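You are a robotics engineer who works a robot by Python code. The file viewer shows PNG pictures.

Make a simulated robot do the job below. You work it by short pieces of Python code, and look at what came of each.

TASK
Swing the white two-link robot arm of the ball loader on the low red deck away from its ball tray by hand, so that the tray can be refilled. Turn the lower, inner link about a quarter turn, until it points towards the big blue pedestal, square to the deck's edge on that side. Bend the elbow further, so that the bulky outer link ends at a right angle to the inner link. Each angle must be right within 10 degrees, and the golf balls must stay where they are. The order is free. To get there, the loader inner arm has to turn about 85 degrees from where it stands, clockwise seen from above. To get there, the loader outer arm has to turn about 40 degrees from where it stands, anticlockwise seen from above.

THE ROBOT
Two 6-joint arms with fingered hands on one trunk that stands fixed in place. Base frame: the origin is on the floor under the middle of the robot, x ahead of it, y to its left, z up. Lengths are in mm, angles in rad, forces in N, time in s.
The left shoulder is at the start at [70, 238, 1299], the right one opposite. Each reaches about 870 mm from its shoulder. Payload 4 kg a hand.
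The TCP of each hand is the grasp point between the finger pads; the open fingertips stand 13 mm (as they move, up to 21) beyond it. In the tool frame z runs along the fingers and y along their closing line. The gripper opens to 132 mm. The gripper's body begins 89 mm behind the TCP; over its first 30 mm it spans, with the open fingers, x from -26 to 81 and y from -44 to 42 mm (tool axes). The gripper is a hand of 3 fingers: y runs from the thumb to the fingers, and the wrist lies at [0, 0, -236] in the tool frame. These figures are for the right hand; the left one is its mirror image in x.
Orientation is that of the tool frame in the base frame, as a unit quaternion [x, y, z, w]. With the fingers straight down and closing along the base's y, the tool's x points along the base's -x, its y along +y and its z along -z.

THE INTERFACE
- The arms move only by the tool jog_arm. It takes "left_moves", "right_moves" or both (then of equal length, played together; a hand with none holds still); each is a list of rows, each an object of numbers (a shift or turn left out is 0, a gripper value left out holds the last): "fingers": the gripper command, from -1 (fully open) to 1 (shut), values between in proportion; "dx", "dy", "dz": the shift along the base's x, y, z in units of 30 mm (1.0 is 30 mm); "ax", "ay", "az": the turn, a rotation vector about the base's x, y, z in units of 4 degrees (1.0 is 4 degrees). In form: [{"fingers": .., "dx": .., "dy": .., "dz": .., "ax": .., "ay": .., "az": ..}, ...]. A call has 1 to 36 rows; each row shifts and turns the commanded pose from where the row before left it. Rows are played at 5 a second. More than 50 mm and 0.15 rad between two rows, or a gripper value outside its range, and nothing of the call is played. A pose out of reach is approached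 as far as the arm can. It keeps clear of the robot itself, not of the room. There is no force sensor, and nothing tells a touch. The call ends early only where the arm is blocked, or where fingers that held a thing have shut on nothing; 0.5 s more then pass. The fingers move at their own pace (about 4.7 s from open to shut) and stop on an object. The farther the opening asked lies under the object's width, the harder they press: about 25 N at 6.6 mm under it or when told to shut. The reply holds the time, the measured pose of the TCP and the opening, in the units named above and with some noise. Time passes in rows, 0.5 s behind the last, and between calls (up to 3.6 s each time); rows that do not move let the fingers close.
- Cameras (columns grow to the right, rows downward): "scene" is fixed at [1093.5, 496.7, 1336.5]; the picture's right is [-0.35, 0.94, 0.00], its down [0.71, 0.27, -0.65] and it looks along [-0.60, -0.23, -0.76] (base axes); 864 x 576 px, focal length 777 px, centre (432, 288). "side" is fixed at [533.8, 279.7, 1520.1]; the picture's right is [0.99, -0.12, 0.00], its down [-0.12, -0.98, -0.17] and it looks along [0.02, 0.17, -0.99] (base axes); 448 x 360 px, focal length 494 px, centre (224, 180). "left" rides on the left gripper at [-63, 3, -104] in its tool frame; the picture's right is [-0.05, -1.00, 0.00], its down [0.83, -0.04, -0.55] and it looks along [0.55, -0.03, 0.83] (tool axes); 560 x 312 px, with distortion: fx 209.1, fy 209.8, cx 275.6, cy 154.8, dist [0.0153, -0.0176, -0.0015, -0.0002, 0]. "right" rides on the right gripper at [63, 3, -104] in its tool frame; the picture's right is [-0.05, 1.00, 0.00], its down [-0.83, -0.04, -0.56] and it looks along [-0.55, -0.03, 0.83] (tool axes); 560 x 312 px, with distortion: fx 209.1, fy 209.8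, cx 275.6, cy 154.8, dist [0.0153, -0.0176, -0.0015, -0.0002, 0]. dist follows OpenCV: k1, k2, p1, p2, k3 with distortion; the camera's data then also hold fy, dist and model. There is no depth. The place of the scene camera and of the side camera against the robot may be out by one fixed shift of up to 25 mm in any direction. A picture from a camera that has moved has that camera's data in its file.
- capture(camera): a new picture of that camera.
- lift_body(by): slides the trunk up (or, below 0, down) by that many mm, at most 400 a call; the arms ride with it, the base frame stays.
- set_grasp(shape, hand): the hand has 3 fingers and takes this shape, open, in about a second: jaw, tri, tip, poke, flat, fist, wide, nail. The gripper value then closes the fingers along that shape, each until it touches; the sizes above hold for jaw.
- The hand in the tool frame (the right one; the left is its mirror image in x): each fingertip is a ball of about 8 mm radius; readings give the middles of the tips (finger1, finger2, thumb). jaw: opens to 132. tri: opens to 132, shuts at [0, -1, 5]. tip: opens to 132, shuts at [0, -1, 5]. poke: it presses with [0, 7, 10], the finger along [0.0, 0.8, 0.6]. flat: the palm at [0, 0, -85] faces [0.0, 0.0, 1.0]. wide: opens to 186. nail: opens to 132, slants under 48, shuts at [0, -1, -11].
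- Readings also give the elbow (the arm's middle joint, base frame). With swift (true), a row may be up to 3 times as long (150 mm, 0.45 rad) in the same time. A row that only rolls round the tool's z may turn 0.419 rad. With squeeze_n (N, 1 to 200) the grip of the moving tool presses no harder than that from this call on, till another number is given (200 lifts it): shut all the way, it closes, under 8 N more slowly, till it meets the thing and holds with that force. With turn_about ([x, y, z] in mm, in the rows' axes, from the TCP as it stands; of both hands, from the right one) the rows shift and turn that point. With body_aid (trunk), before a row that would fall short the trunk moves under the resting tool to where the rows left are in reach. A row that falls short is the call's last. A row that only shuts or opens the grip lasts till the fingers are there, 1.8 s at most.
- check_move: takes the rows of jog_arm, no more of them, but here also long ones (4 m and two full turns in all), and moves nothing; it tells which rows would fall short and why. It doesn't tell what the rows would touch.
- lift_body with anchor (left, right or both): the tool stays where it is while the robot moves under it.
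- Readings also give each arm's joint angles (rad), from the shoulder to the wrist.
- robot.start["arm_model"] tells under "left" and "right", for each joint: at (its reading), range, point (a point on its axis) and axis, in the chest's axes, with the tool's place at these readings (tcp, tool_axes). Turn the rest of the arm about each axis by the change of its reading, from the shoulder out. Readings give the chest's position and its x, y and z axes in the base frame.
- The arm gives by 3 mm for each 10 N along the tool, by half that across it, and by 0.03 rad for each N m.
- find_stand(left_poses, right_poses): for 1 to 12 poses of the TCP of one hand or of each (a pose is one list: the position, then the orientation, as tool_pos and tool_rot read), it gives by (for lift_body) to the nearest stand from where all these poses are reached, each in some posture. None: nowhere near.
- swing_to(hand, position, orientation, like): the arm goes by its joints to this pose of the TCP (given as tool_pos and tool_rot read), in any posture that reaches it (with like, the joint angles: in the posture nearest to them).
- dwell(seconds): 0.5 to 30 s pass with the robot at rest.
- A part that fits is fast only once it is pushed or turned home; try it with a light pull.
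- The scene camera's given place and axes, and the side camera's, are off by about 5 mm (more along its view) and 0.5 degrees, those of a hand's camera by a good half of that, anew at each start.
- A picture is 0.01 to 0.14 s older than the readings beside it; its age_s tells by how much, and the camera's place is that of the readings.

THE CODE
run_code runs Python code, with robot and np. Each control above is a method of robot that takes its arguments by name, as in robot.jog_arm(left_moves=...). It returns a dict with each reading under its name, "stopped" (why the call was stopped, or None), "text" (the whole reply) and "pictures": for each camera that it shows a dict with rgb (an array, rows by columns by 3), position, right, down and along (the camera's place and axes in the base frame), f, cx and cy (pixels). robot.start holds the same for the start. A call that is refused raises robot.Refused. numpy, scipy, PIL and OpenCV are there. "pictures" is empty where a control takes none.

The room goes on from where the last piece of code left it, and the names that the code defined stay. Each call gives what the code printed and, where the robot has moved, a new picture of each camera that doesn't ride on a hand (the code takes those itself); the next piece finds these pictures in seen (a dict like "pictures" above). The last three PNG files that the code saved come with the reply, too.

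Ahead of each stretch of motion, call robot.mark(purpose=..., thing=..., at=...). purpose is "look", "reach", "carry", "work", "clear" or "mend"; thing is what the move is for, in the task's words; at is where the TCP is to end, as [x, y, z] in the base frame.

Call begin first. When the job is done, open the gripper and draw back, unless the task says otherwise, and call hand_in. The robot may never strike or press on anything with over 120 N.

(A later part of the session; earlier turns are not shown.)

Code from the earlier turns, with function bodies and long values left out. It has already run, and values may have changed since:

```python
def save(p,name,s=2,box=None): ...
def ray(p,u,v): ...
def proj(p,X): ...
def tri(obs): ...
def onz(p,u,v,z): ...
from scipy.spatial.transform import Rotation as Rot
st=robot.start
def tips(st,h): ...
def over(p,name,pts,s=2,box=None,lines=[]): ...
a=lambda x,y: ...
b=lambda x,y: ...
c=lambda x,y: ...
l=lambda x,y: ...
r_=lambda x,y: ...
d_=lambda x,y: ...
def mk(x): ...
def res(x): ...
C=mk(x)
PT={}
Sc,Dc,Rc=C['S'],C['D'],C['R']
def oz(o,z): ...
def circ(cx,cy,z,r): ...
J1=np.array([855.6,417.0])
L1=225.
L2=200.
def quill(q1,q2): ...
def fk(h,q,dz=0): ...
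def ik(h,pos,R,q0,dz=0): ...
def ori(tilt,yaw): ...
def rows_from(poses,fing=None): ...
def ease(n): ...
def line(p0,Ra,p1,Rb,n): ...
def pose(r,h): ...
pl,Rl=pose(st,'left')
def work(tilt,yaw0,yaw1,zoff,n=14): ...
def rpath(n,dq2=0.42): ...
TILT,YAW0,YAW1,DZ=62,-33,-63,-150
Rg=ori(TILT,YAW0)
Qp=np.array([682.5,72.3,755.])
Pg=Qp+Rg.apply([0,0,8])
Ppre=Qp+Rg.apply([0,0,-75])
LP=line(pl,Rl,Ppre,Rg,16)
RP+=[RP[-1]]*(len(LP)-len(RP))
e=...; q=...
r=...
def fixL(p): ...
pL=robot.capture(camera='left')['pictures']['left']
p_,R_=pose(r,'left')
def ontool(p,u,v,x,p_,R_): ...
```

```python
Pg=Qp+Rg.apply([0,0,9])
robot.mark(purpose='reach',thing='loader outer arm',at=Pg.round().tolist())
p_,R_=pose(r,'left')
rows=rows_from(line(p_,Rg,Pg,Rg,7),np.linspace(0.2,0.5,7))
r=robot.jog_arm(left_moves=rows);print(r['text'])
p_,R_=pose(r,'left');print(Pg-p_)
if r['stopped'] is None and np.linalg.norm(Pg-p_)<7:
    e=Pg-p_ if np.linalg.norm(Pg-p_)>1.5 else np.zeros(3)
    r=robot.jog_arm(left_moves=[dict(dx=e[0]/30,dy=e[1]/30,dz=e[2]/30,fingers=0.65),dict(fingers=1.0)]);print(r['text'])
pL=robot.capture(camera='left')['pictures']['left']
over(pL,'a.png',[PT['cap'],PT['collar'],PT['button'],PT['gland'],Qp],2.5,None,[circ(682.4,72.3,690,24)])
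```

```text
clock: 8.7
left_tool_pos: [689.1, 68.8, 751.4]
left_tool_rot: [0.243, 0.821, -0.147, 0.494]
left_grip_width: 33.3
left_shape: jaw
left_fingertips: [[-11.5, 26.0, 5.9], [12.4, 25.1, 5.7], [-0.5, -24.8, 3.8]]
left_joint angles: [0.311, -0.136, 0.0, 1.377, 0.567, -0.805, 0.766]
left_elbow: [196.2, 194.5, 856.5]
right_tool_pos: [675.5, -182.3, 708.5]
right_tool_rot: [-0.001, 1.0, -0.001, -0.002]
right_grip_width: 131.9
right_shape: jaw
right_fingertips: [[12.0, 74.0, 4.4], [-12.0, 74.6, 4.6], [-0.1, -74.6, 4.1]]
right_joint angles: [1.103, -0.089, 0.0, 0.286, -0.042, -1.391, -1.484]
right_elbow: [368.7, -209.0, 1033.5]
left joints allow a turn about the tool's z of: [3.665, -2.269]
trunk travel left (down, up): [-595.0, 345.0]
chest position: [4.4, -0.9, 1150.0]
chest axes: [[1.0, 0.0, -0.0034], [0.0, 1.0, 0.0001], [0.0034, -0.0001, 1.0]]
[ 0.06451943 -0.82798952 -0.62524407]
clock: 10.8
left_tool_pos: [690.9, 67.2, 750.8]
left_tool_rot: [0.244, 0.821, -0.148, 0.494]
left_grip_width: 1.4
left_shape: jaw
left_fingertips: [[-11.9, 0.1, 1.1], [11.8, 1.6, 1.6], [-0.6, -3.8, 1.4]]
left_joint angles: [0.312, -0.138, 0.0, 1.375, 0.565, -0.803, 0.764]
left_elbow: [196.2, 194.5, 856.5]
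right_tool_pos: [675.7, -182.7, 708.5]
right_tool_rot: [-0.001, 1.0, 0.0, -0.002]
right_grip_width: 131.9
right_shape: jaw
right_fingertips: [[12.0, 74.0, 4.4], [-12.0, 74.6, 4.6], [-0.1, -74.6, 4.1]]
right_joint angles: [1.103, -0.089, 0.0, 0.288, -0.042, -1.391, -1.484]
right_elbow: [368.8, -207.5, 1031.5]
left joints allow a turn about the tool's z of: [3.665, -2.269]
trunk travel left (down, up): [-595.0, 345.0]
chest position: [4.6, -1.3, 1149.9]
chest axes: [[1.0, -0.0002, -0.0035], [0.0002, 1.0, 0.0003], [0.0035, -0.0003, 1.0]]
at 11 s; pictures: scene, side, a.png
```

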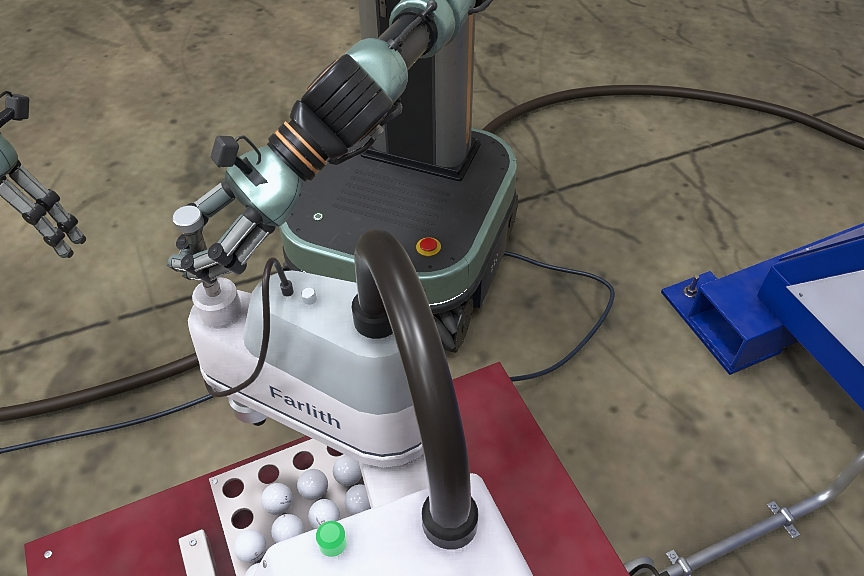

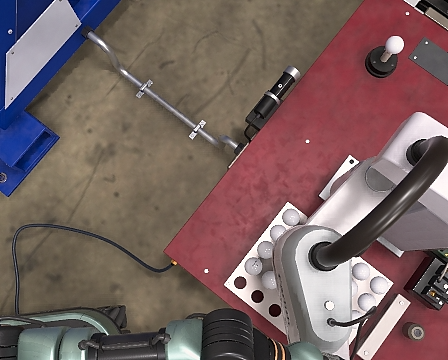

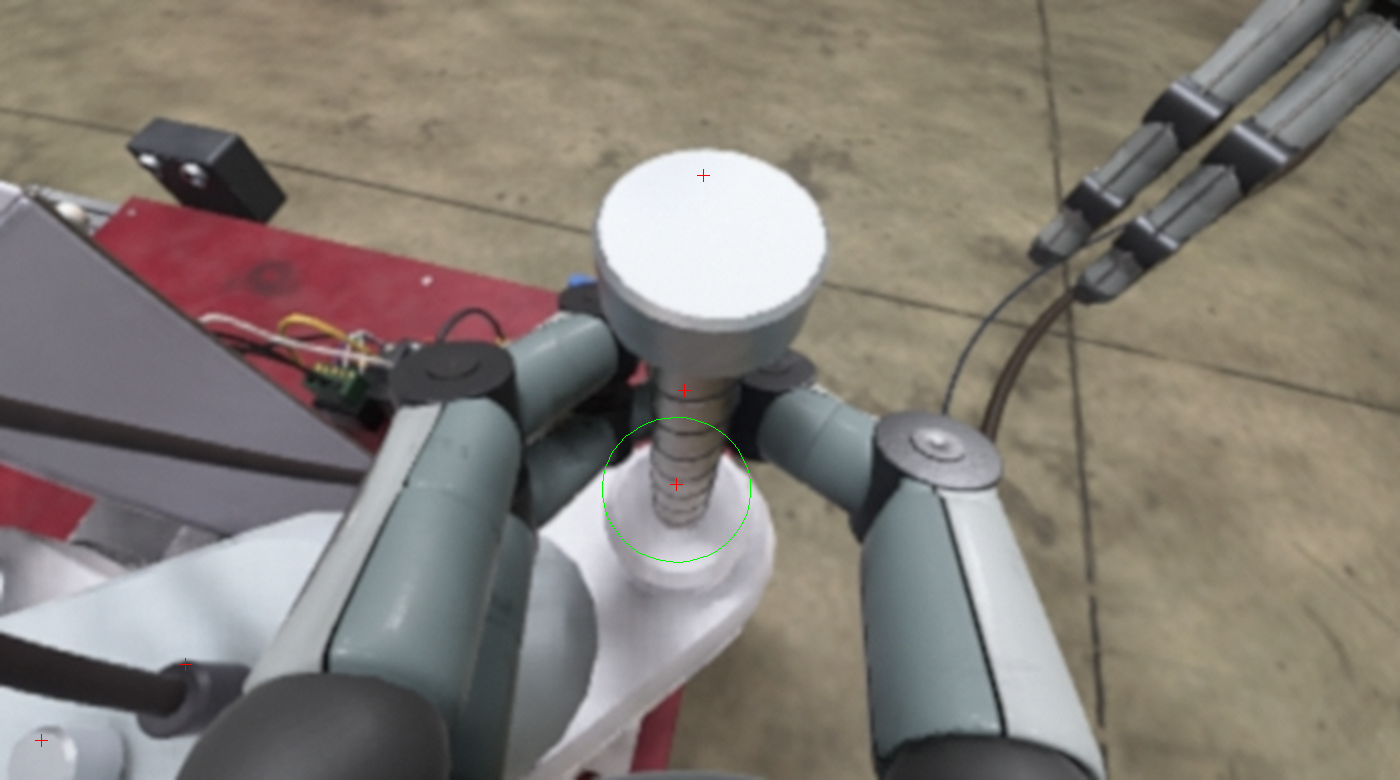

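```python
def cal(k,p):
    q=dict(C[k]);q['rgb']=p['rgb'];return q
capnow=onz(pL,712/2.5,232/2.5,810.6);print(capnow,onz(Sc,187,216,810.6))
def angs(xy):
    d=np.array(xy[:2])-J1;c2=(d@d-L1**2-L2**2)/(2*L1*L2);q2=np.arccos(c2)
    return np.degrees(np.arctan2(d[1],d[0])-np.arctan2(L2*np.sin(q2),L1+L2*c2))%360,np.degrees(q2)
q10,q20=angs(capnow);print(q10,q20)
p_,R_=pose(r,'left')
off=np.r_[Pg[:2]-capnow[:2],0];print(off,p_[:2]-capnow[:2])
def wpose(s):
    Rz=Rot.from_euler('z',-31*s,degrees=True)
    return (np.r_[quill(q10+(135-q10)*s,q20+(90-q20)*s),Pg[2]]+Rz.apply(off),Rz*Rg)
W=[wpose(s) for s in ease(32)]
print(W[0][0],W[-1][0])
print(robot.check_move(left_moves=rows_from(W,1.0))['text'])
```

```text
[674.1  76.3 810.6] [674.8  76.8 810.6]
218.73595558268215 49.547356295868894
[15.06451943 -8.32798952  0.        ] [16.8 -9.1]
[689.16451943  67.97201048 750.77475593] [563.70319976 419.78038814 750.77475593]
every row is in reach
left fingertips at the last pose, as now bent (base frame): [[568.0, 414.0, 761.0], [565.0, 424.0, 740.0], [562.0, 418.0, 751.0]]
at 11 s; pictures: scene, side
```

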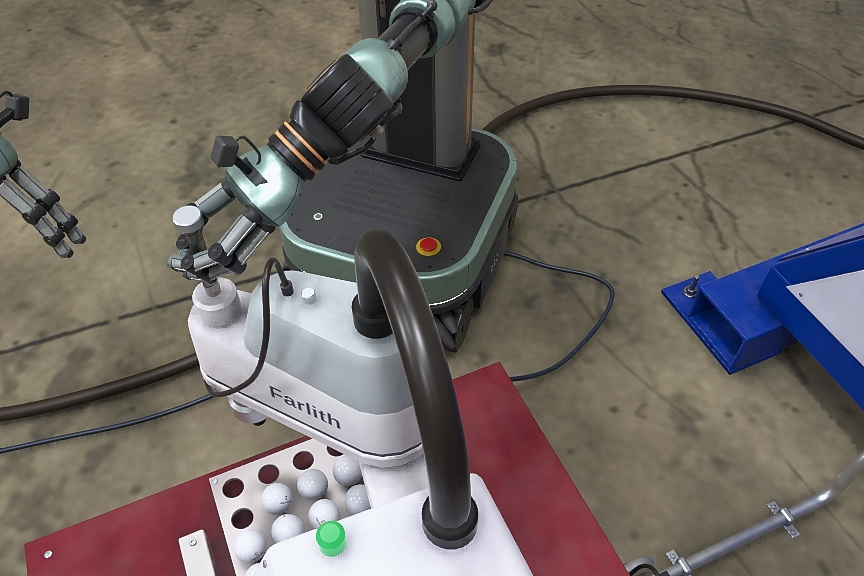

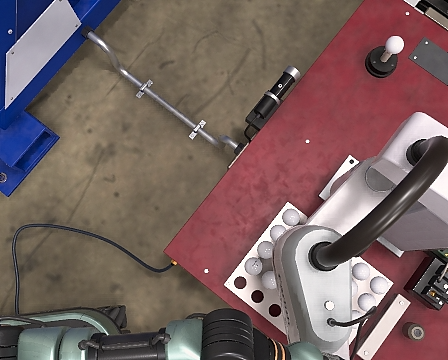

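```python
robot.mark(purpose='work',thing='loader inner arm and loader outer arm',at=wpose(1)[0].round().tolist())
W=[wpose(0.33*s) for s in ease(14)]
r=robot.jog_arm(left_moves=rows_from(W,1.0));print(r['stopped']);print('\n'.join(t for t in r['text'].split('\n') if not t.startswith('right')))
p_,R_=pose(r,'left');print('lag',W[-1][0]-p_,np.degrees((W[-1][1]*R_.inv()).as_rotvec()))
pL=robot.capture(camera='left')['pictures']['left']
qx=quill(q10+(135-q10)*.33,q20+(90-q20)*.33)
over(pL,'a.png',[np.r_[qx,810.6]],2.5,None,[circ(*qx,690,24)])
```

```text
None
clock: 14.1
left_tool_pos: [591.3, 167.3, 750.7]
left_tool_rot: [0.314, 0.798, -0.189, 0.478]
left_grip_width: 0.0
left_shape: jaw
left_fingertips: [[-11.9, -1.9, 1.1], [12.1, -1.1, 2.6], [-0.2, -6.2, 1.5]]
left_joint angles: [0.072, 0.227, 0.0, 1.667, 1.031, -0.963, 0.641]
left_elbow: [123.9, 309.1, 838.7]
left joints allow a turn about the tool's z of: [3.491, -2.269]
trunk travel left (down, up): [-595.0, 345.0]
chest position: [1.5, -1.7, 1148.1]
chest axes: [[1.0, 0.0001, -0.0019], [-0.0001, 1.0, 0.0011], [0.0019, -0.0011, 1.0]]
lag [1.72939236 3.24742762 0.07475593] [-0.02368687 -0.14772887 -0.22209058]
at 14 s; pictures: scene, side, a.png
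```

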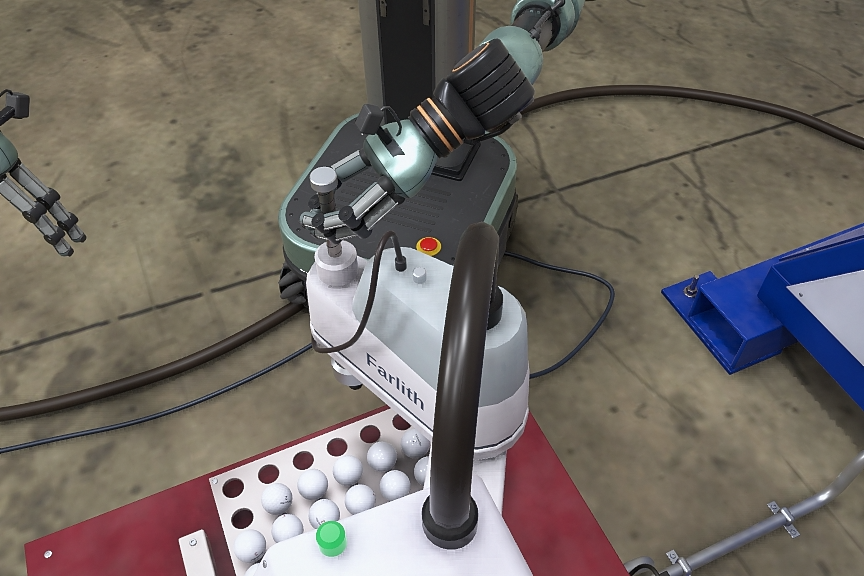

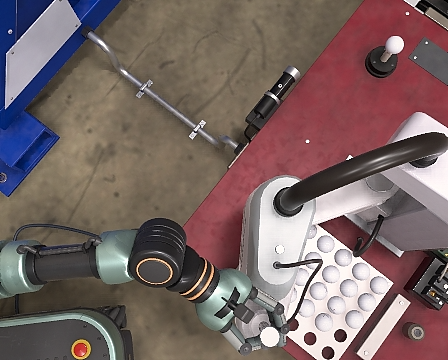

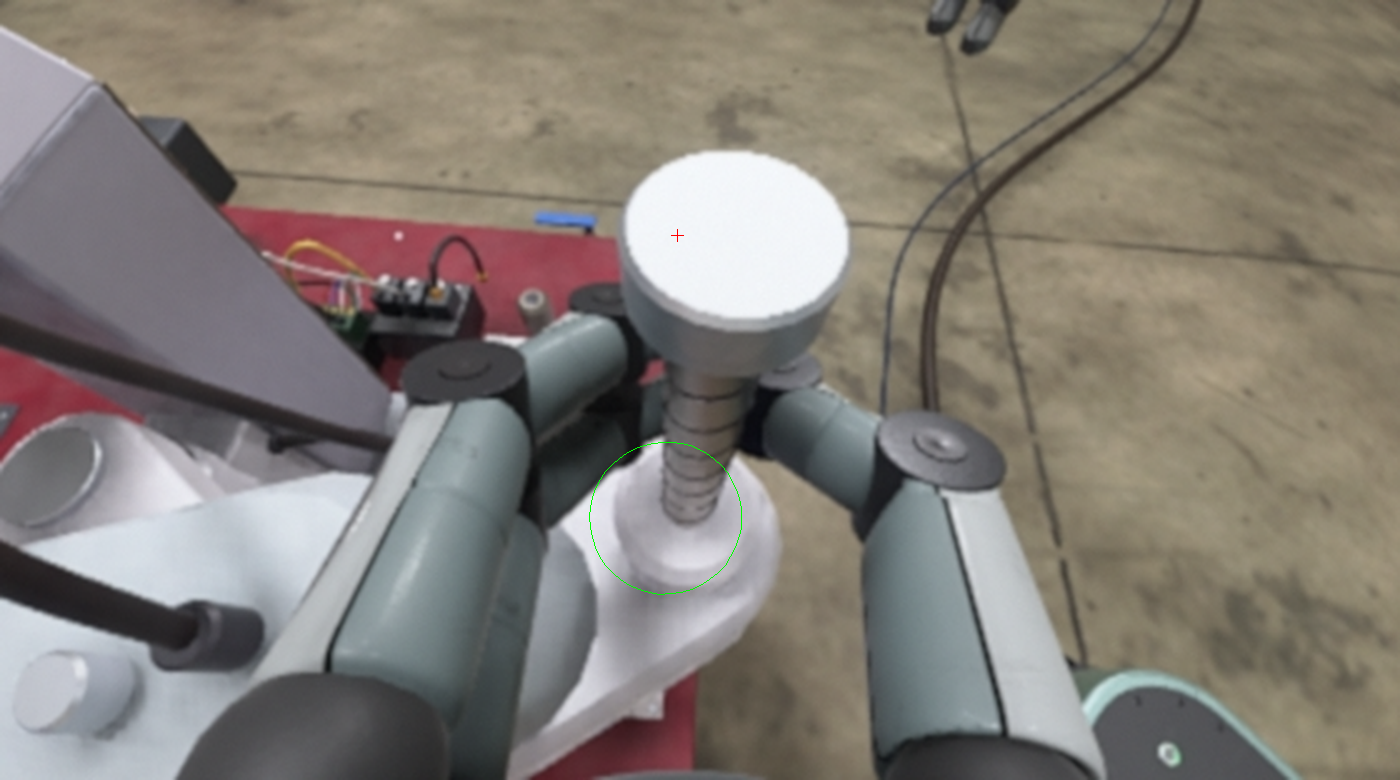

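```python
W=[]
for s in ease(24):
    p,R=wpose(0.33+0.67*s);W.append((p+s*R.apply([0,5,0]),R))
robot.mark(purpose='work',thing='loader inner arm and loader outer arm',at=W[-1][0].round().tolist())
r=robot.jog_arm(left_moves=rows_from(W,1.0));print(r['stopped']);print('\n'.join(t for t in r['text'].split('\n') if not t.startswith('right')))
p_,R_=pose(r,'left');print('lag',W[-1][0]-p_,np.degrees((W[-1][1]*R_.inv()).as_rotvec()))
pL=robot.capture(camera='left')['pictures']['left']
pD=cal('D',robot.capture(camera='side')['pictures']['side']);pS=cal('S',robot.capture(camera='scene')['pictures']['scene'])
qx=quill(135,90);el=J1+L1*np.array([-1,1])/2**.5
over(pL,'a.png',[np.r_[qx,810.6]],2.5,None,[circ(*qx,690,24)])
pts=[np.r_[qx,810.6],np.r_[el,740],np.r_[qx+(el-qx)*125/200,749],np.r_[J1,556]]
over(pD,'b.png',pts,5,(180,20,448,230))
over(pS,'c.png',pts,3.5,(420,190,800,576))
```

```text
None
clock: 19.3
left_tool_pos: [567.0, 423.3, 750.4]
left_tool_rot: [0.453, 0.727, -0.272, 0.439]
left_grip_width: 0.0
left_shape: jaw
left_fingertips: [[-11.7, -0.6, 1.8], [11.4, 0.5, 2.4], [-0.3, -3.4, 0.9]]
left_joint angles: [0.515, 0.693, 0.0, 0.696, 1.686, -1.534, -0.211]
left_elbow: [215.4, 439.6, 947.3]
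left joints allow a turn about the tool's z of: [2.793, -3.142]
trunk travel left (down, up): [-595.0, 345.0]
chest position: [3.5, 0.7, 1148.3]
chest axes: [[1.0, 0.0002, -0.0023], [-0.0002, 1.0, -0.0008], [0.0023, 0.0008, 1.0]]
lag [ 1.19716999 -1.32775613  0.37475593] [ 0.09733917  0.1909594  -0.22257539]
at 19 s; pictures: scene, side, a.png, b.png, c.png
```

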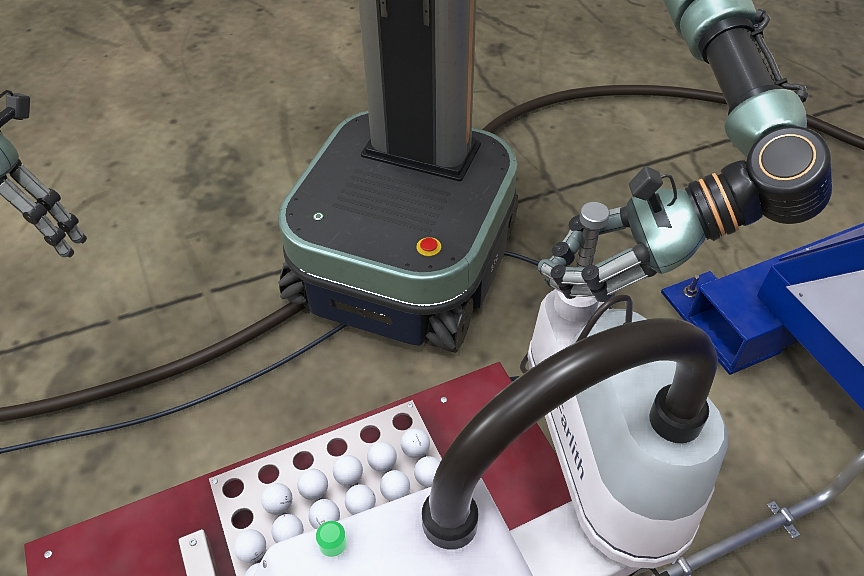

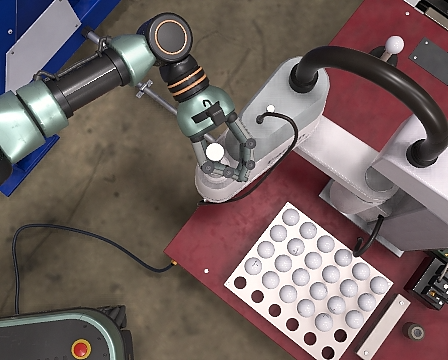

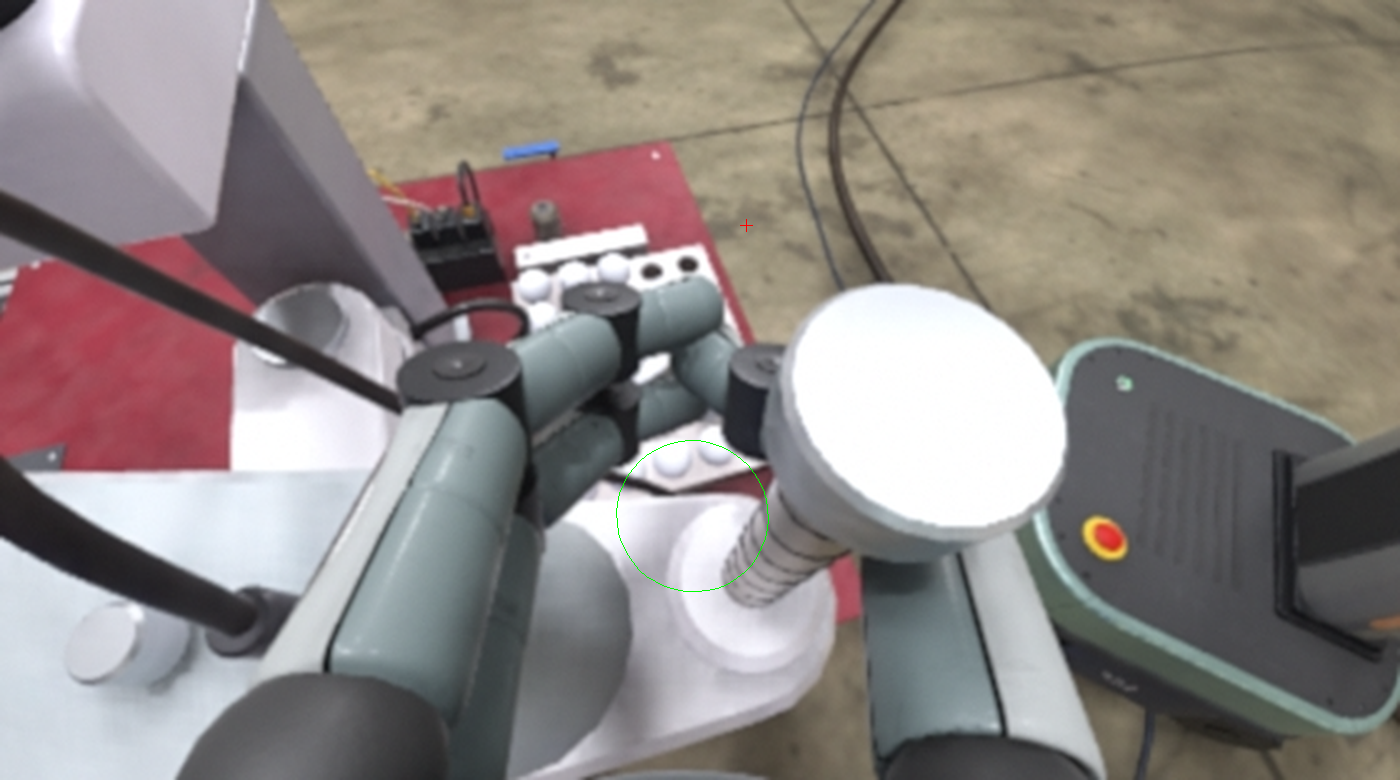

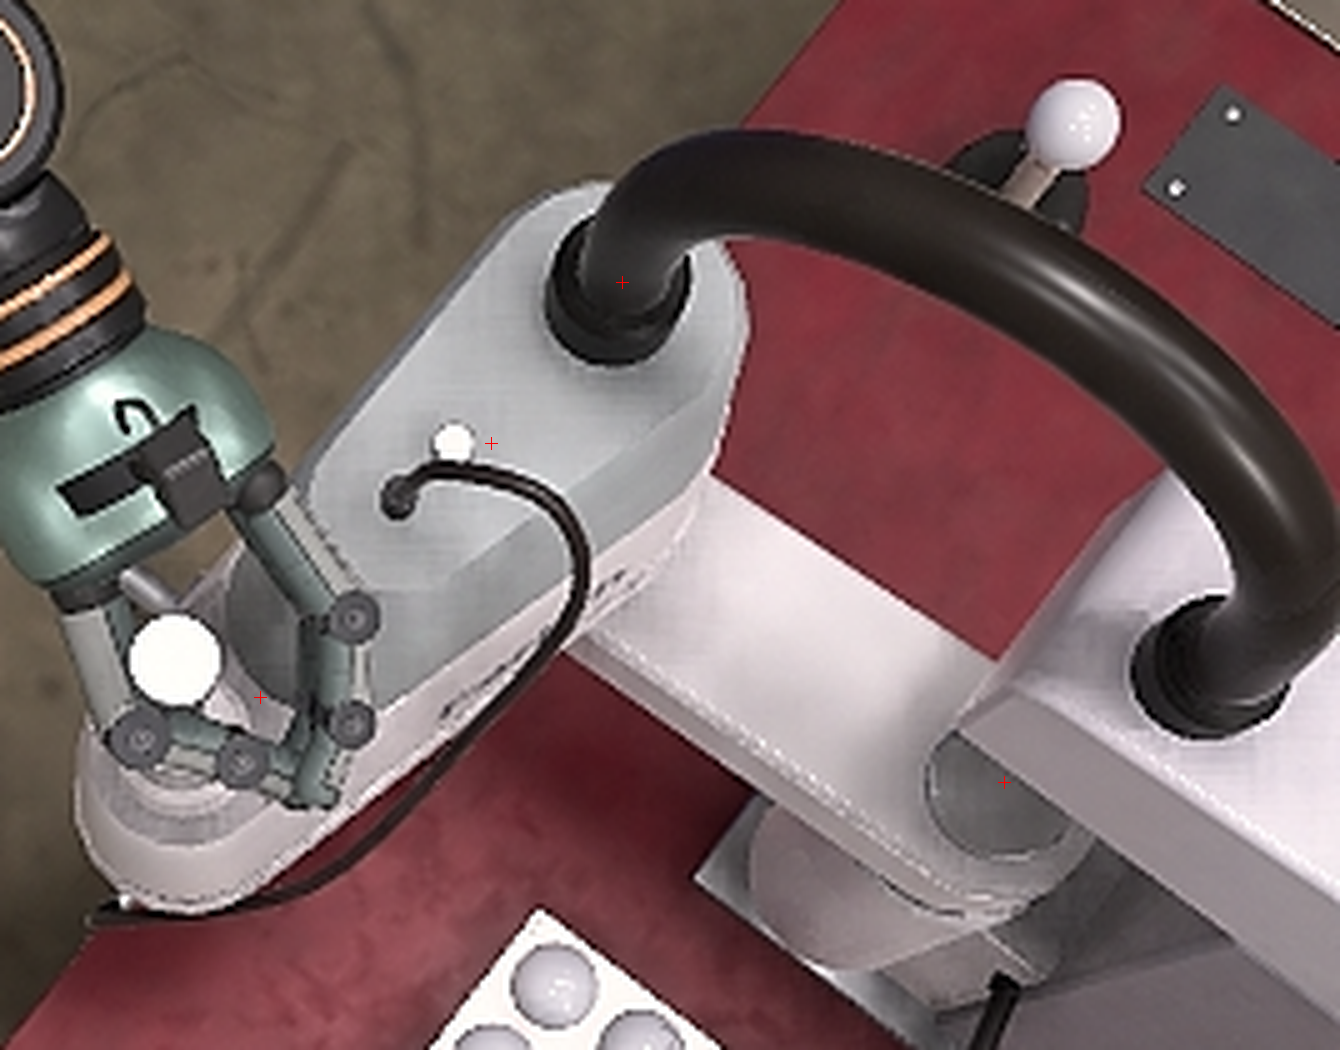

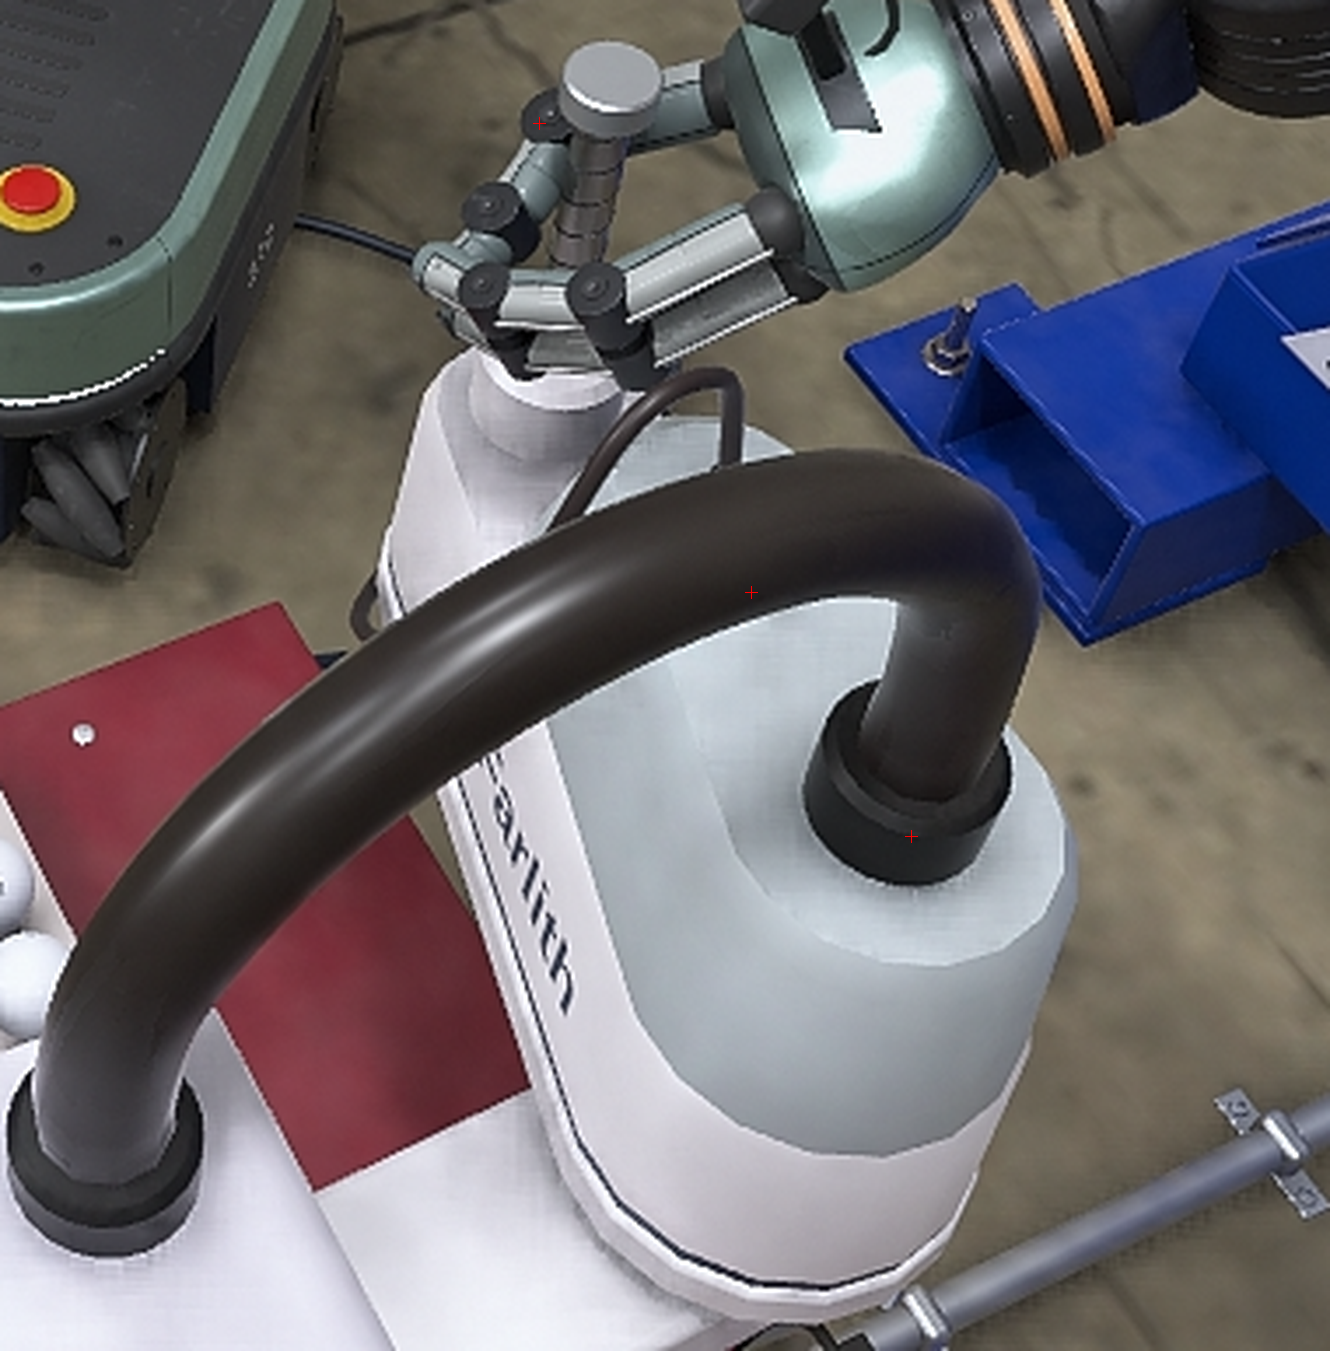

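```python
cap,e=tri([(pD,180+175/5,20+660/5),(pS,420+612/3.5,190+76/3.5),(pL,925/2.5,398/2.5)]);print(cap,e,angs(cap))
d=np.r_[qx-cap[:2],0];print(d)
assert np.linalg.norm(d)<35
Pc,Rc_=W[-1]
robot.mark(purpose='work',thing='loader outer arm',at=(Pc+d).round().tolist())
r=robot.jog_arm(left_moves=rows_from(line(Pc,Rc_,Pc+d,Rc_,5),1.0));Pc=Pc+d
print(r['stopped']);print('\n'.join(t for t in r['text'].split('\n') if t.startswith('left')))
pL=robot.capture(camera='left')['pictures']['left']
pD=cal('D',robot.capture(camera='side')['pictures']['side']);pS=cal('S',robot.capture(camera='scene')['pictures']['scene'])
over(pL,'a.png',[np.r_[qx,810.6]],2.5,None,[circ(*qx,690,24)])
over(pD,'b.png',pts,5,(180,20,448,230))
over(pS,'c.png',pts,3.5,(420,190,800,576))
```

```text
[531.4 448.8 812.6] [0.3, 0.6, 0.6] (np.float64(137.18398581488276), np.float64(80.08819876496725))
[ 23.679618   -14.12233047   0.        ]
None
left_tool_pos: [590.4, 409.0, 749.1]
left_tool_rot: [0.453, 0.727, -0.271, 0.44]
left_grip_width: 0.0
left_shape: jaw
left_fingertips: [[-12.7, 3.7, 4.4], [12.6, 4.3, 4.8], [0.3, -9.8, 2.7]]
left_joint angles: [0.625, 0.641, 0.0, 0.581, 1.602, -1.531, -0.241]
left_elbow: [245.6, 428.6, 954.9]
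left joints allow a turn about the tool's z of: [2.618, -3.142]
at 21 s; pictures: scene, side, a.png, b.png, c.png
```

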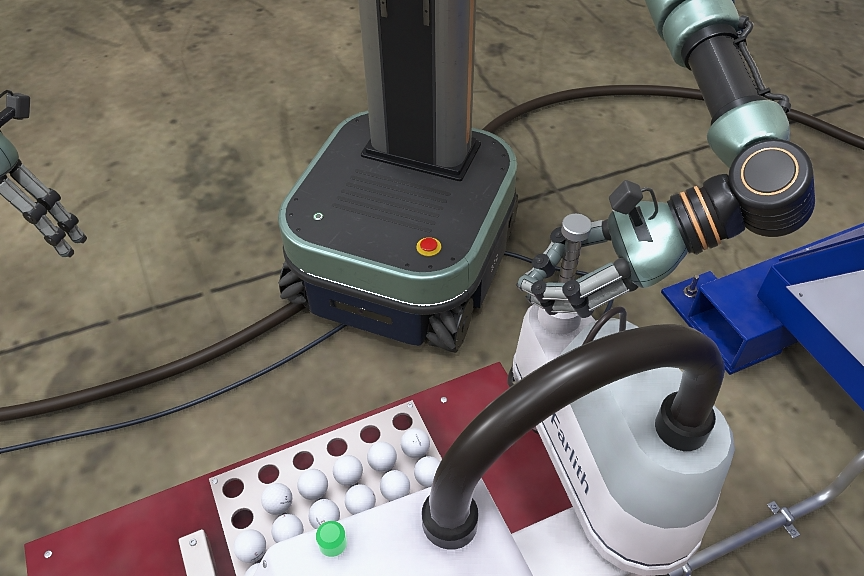

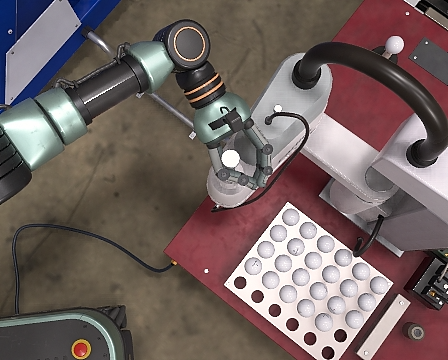

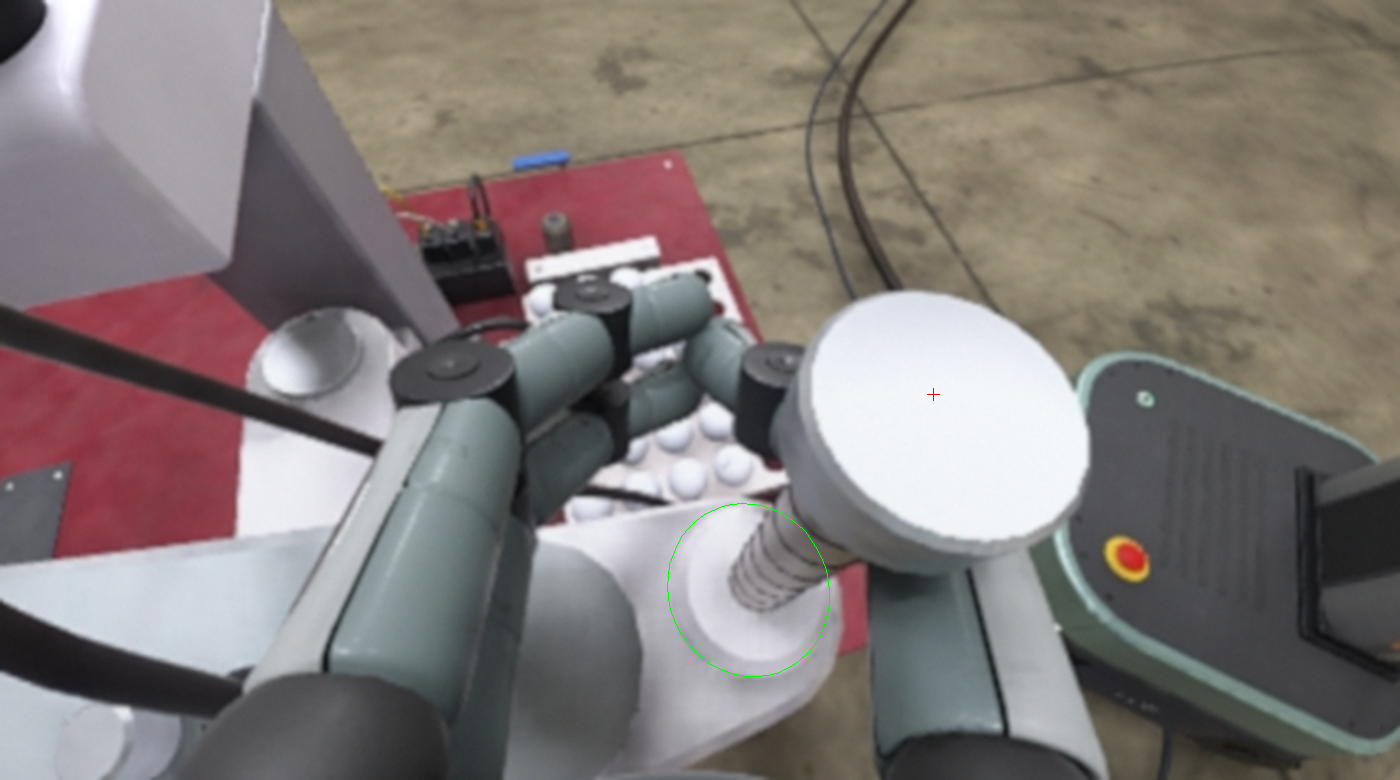

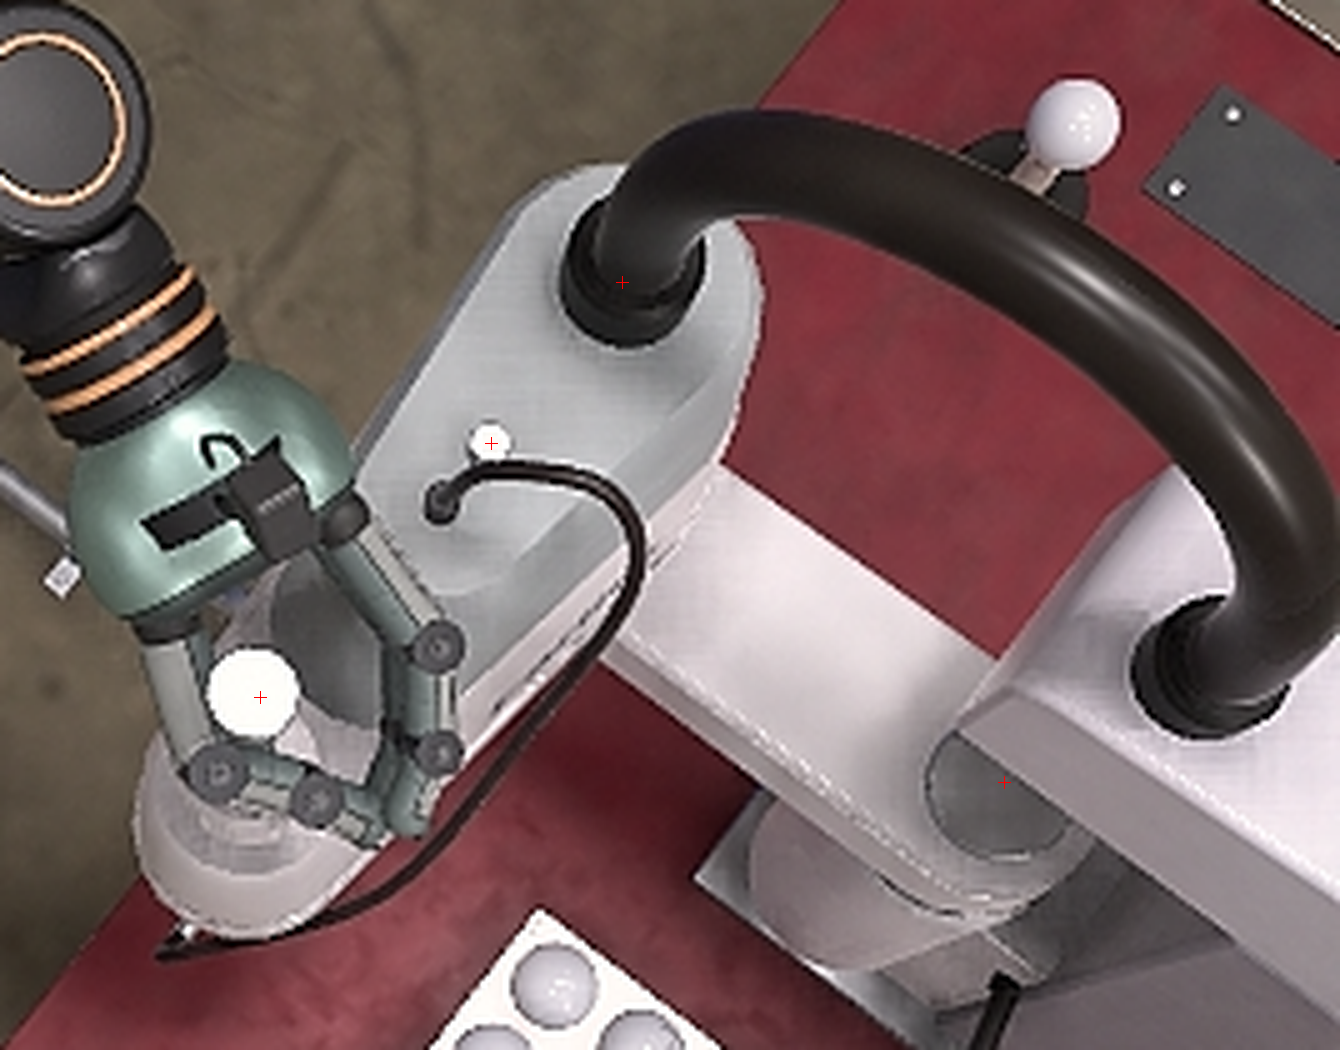

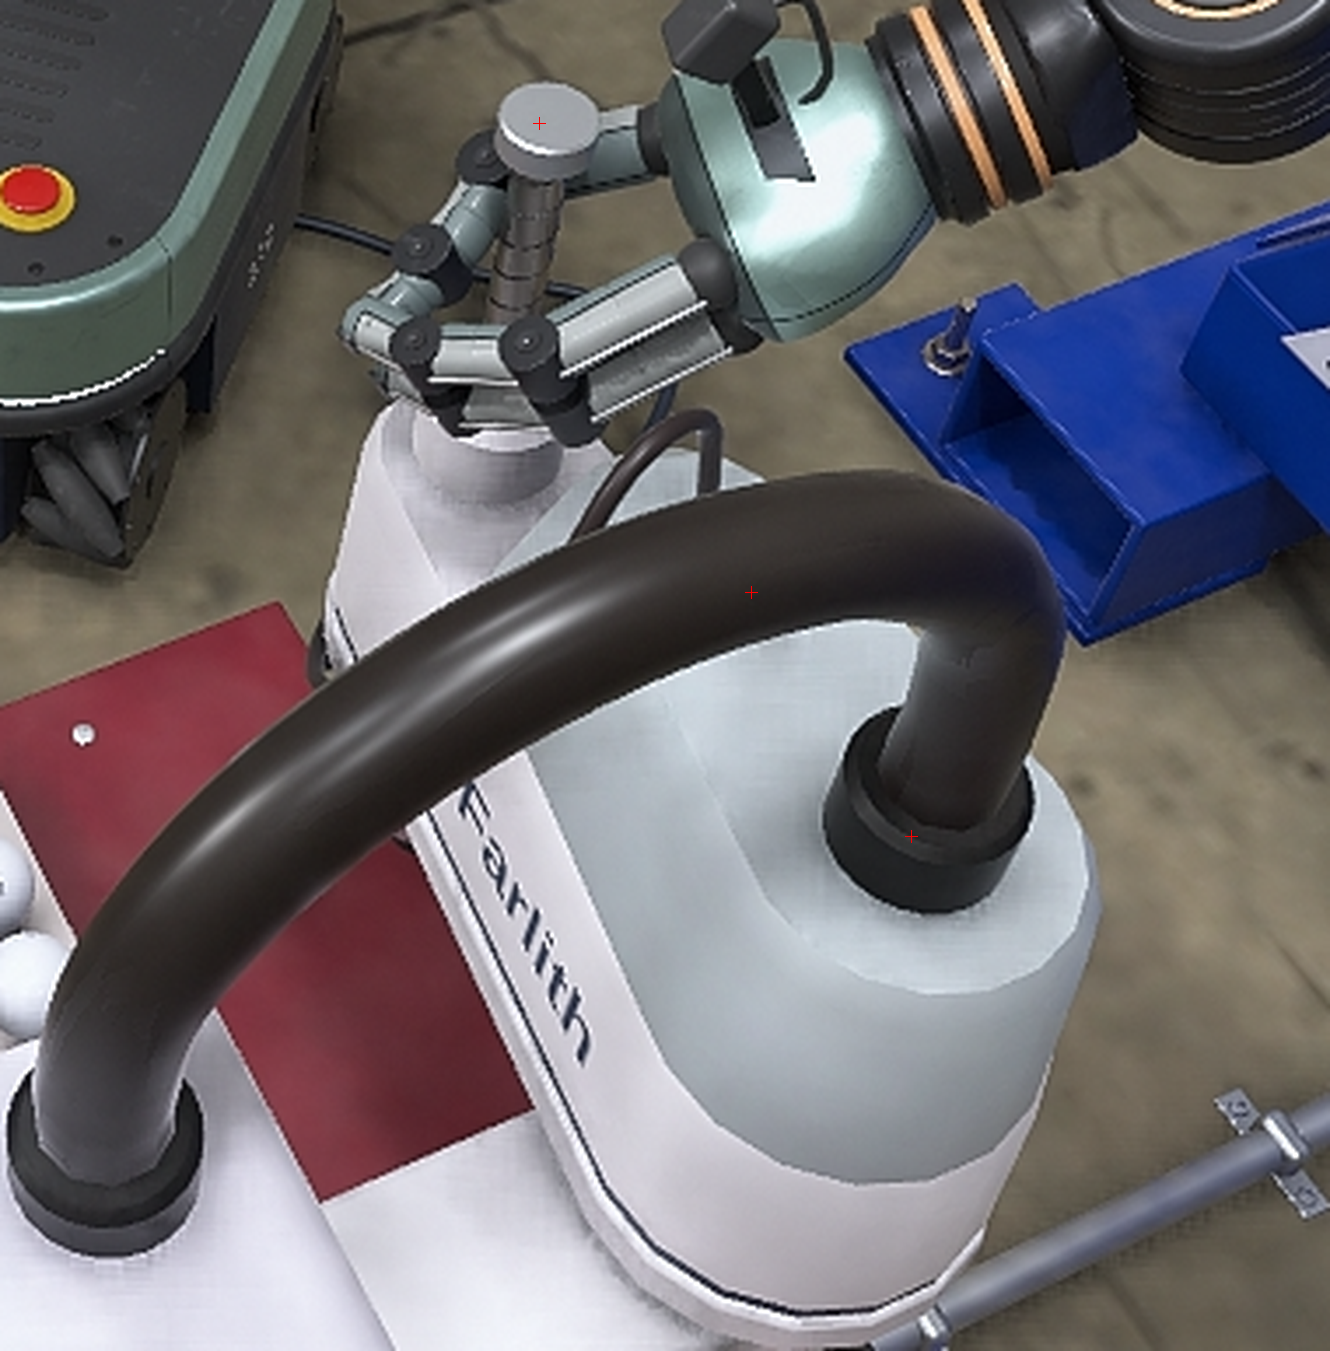

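```python
cap,e=tri([(pD,180+253/5,20+692/5),(pS,420+548/3.5,190+118/3.5),(pL,945/2.5,410/2.5)]);print(cap,e,angs(cap))
# shaft in the tool frame at tool x=0
u=Rc_.inv().apply([0,0,1]);c0=Rc_.inv().apply(cap-Pc);s0=c0-u*c0[0]/u[0];S0=Pc+Rc_.apply(s0);print(s0,S0)
N=22
sy=np.r_[ease(7),np.ones(N-7)];sz=np.r_[np.zeros(9),ease(N-9)]
WP=[]
for i in range(N+1):
    R=Rot.from_euler('z',38*sz[i],degrees=True)*Rc_
    s=np.array([0,s0[1]*(1-sy[i]),s0[2]+(150-s0[2])*sz[i]])
    WP.append((S0-R.apply(s),R))
F=[max(1-0.09*(i+1),-1) for i in range(N)];F[-1]=-1
q=r['left_joint angles']
for (p,R),f in zip(WP[1:],F):
    q,e=ik('left',p,R,q,DZ);k=fk('left',q,DZ)[2];print(p.round(),round(66*(1-f)),q.round(2),round(e,1),k[3].round(),k[5].round())
print(robot.check_move(left_moves=rows_from(WP,F))['text'])
```

```text
[553.5 436.4 811.6] [0.4, 0.2, 0.6] (np.float64(134.97777338343886), np.float64(89.35332700431667))
[  0.         -21.97729436 -48.11602043] [553.5        436.4        773.36385924]
[591. 407. 751.] 6 [ 0.65  0.63  0.    0.54  1.58 -1.54 -0.25] 0.0 [250. 426. 962.] [499. 595. 862.]
[588. 406. 751.] 12 [ 0.62  0.64  0.    0.59  1.6  -1.53 -0.24] 0.0 [244. 428. 958.] [496. 593. 862.]
[584. 404. 751.] 18 [ 0.58  0.64  0.    0.64  1.62 -1.52 -0.21] 0.0 [236. 429. 952.] [492. 591. 862.]
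[580. 402. 751.] 24 [ 0.55  0.65  0.    0.69  1.64 -1.51 -0.19] 0.0 [228. 431. 948.] [489. 590. 862.]
[576. 400. 751.] 30 [ 0.51  0.66  0.    0.74  1.66 -1.51 -0.17] 0.0 [220. 433. 944.] [485. 588. 862.]
[573. 399. 751.] 36 [ 0.49  0.66  0.    0.77  1.67 -1.5  -0.16] 0.0 [216. 434. 941.] [482. 586. 862.]
[572. 398. 751.] 42 [ 0.48  0.66  0.    0.78  1.67 -1.5  -0.16] 0.0 [213. 435. 940.] [481. 586. 862.]
[572. 398. 751.] 48 [ 0.48  0.66  0.    0.78  1.67 -1.5  -0.16] 0.0 [213. 435. 940.] [481. 586. 862.]
[572. 398. 751.] 53 [ 0.48  0.66  0.    0.78  1.67 -1.5  -0.16] 0.0 [213. 435. 940.] [481. 586. 862.]
[570. 403. 754.] 59 [ 0.46  0.68  0.    0.81  1.7  -1.48 -0.13] 0.0 [206. 439. 940.] [475. 589. 865.]
[567. 413. 759.] 65 [ 0.4   0.71  0.    0.88  1.75 -1.44 -0.09] 0.0 [192. 448. 939.] [464. 595. 870.]
[559. 427. 768.] 71 [ 0.32  0.77  0.    0.97  1.83 -1.36 -0.04] 0.0 [169. 461. 941.] [446. 603. 879.]
[550. 441. 776.] 77 [ 0.22  0.84  0.    1.07  1.92 -1.28  0.01] 0.0 [145. 476. 947.] [427. 609. 887.]
[540. 453. 785.] 83 [ 0.11  0.91  0.    1.16  2.02 -1.18  0.04] 0.0 [121. 491. 959.] [406. 613. 896.]
[528. 463. 793.] 89 [-0.02  1.    0.    1.25  2.15 -1.06  0.06] 0.0 [ 96. 508. 978.] [385. 615. 904.]
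[515. 473. 802.] 95 [-0.18  1.12  0.    1.35  2.33 -0.91  0.03] 0.0 [  74.  526. 1008.] [363. 616. 912.]
[501. 480. 810.] 101 [-0.4   1.3   0.    1.44  2.66 -0.74 -0.13] 0.0 [  63.  546. 1059.] [340. 614. 921.]
[485. 487. 818.] 107 [-0.5   1.38  0.    1.44  2.86 -0.72 -0.23] 13.6 [  67.  552. 1083.] [332. 620. 923.]
[469. 491. 827.] 113 [-0.5   1.38  0.    1.41  2.86 -0.77 -0.21] 33.4 [  66.  552. 1081.] [329. 631. 922.]
[452. 494. 835.] 119 [-0.49  1.37  0.    1.37  2.86 -0.82 -0.19] 53.7 [  66.  552. 1080.] [325. 641. 921.]
[440. 494. 841.] 125 [-0.49  1.37  0.    1.35  2.86 -0.86 -0.18] 67.5 [  66.  551. 1079.] [322. 648. 920.]
[434. 494. 844.] 132 [-0.48  1.36  0.    1.33  2.86 -0.88 -0.18] 74.4 [  65.  551. 1078.] [321. 652. 920.]
left hand would fall short: row 18, 19, 20, 21, 22 (row 18: joint 4 at its end (1 is at the shoulder); short by 14.0 mm and 0.052 rad; the last pose is in reach with the trunk moved by 150.0 mm; with body_aid the robot looks for a place from which the rows are in reach)
left fingertips at the last pose, as now bent (base frame): [[446.0, 494.0, 853.0], [436.0, 499.0, 832.0], [435.0, 486.0, 843.0]]
at 21 s; pictures: scene, side
```

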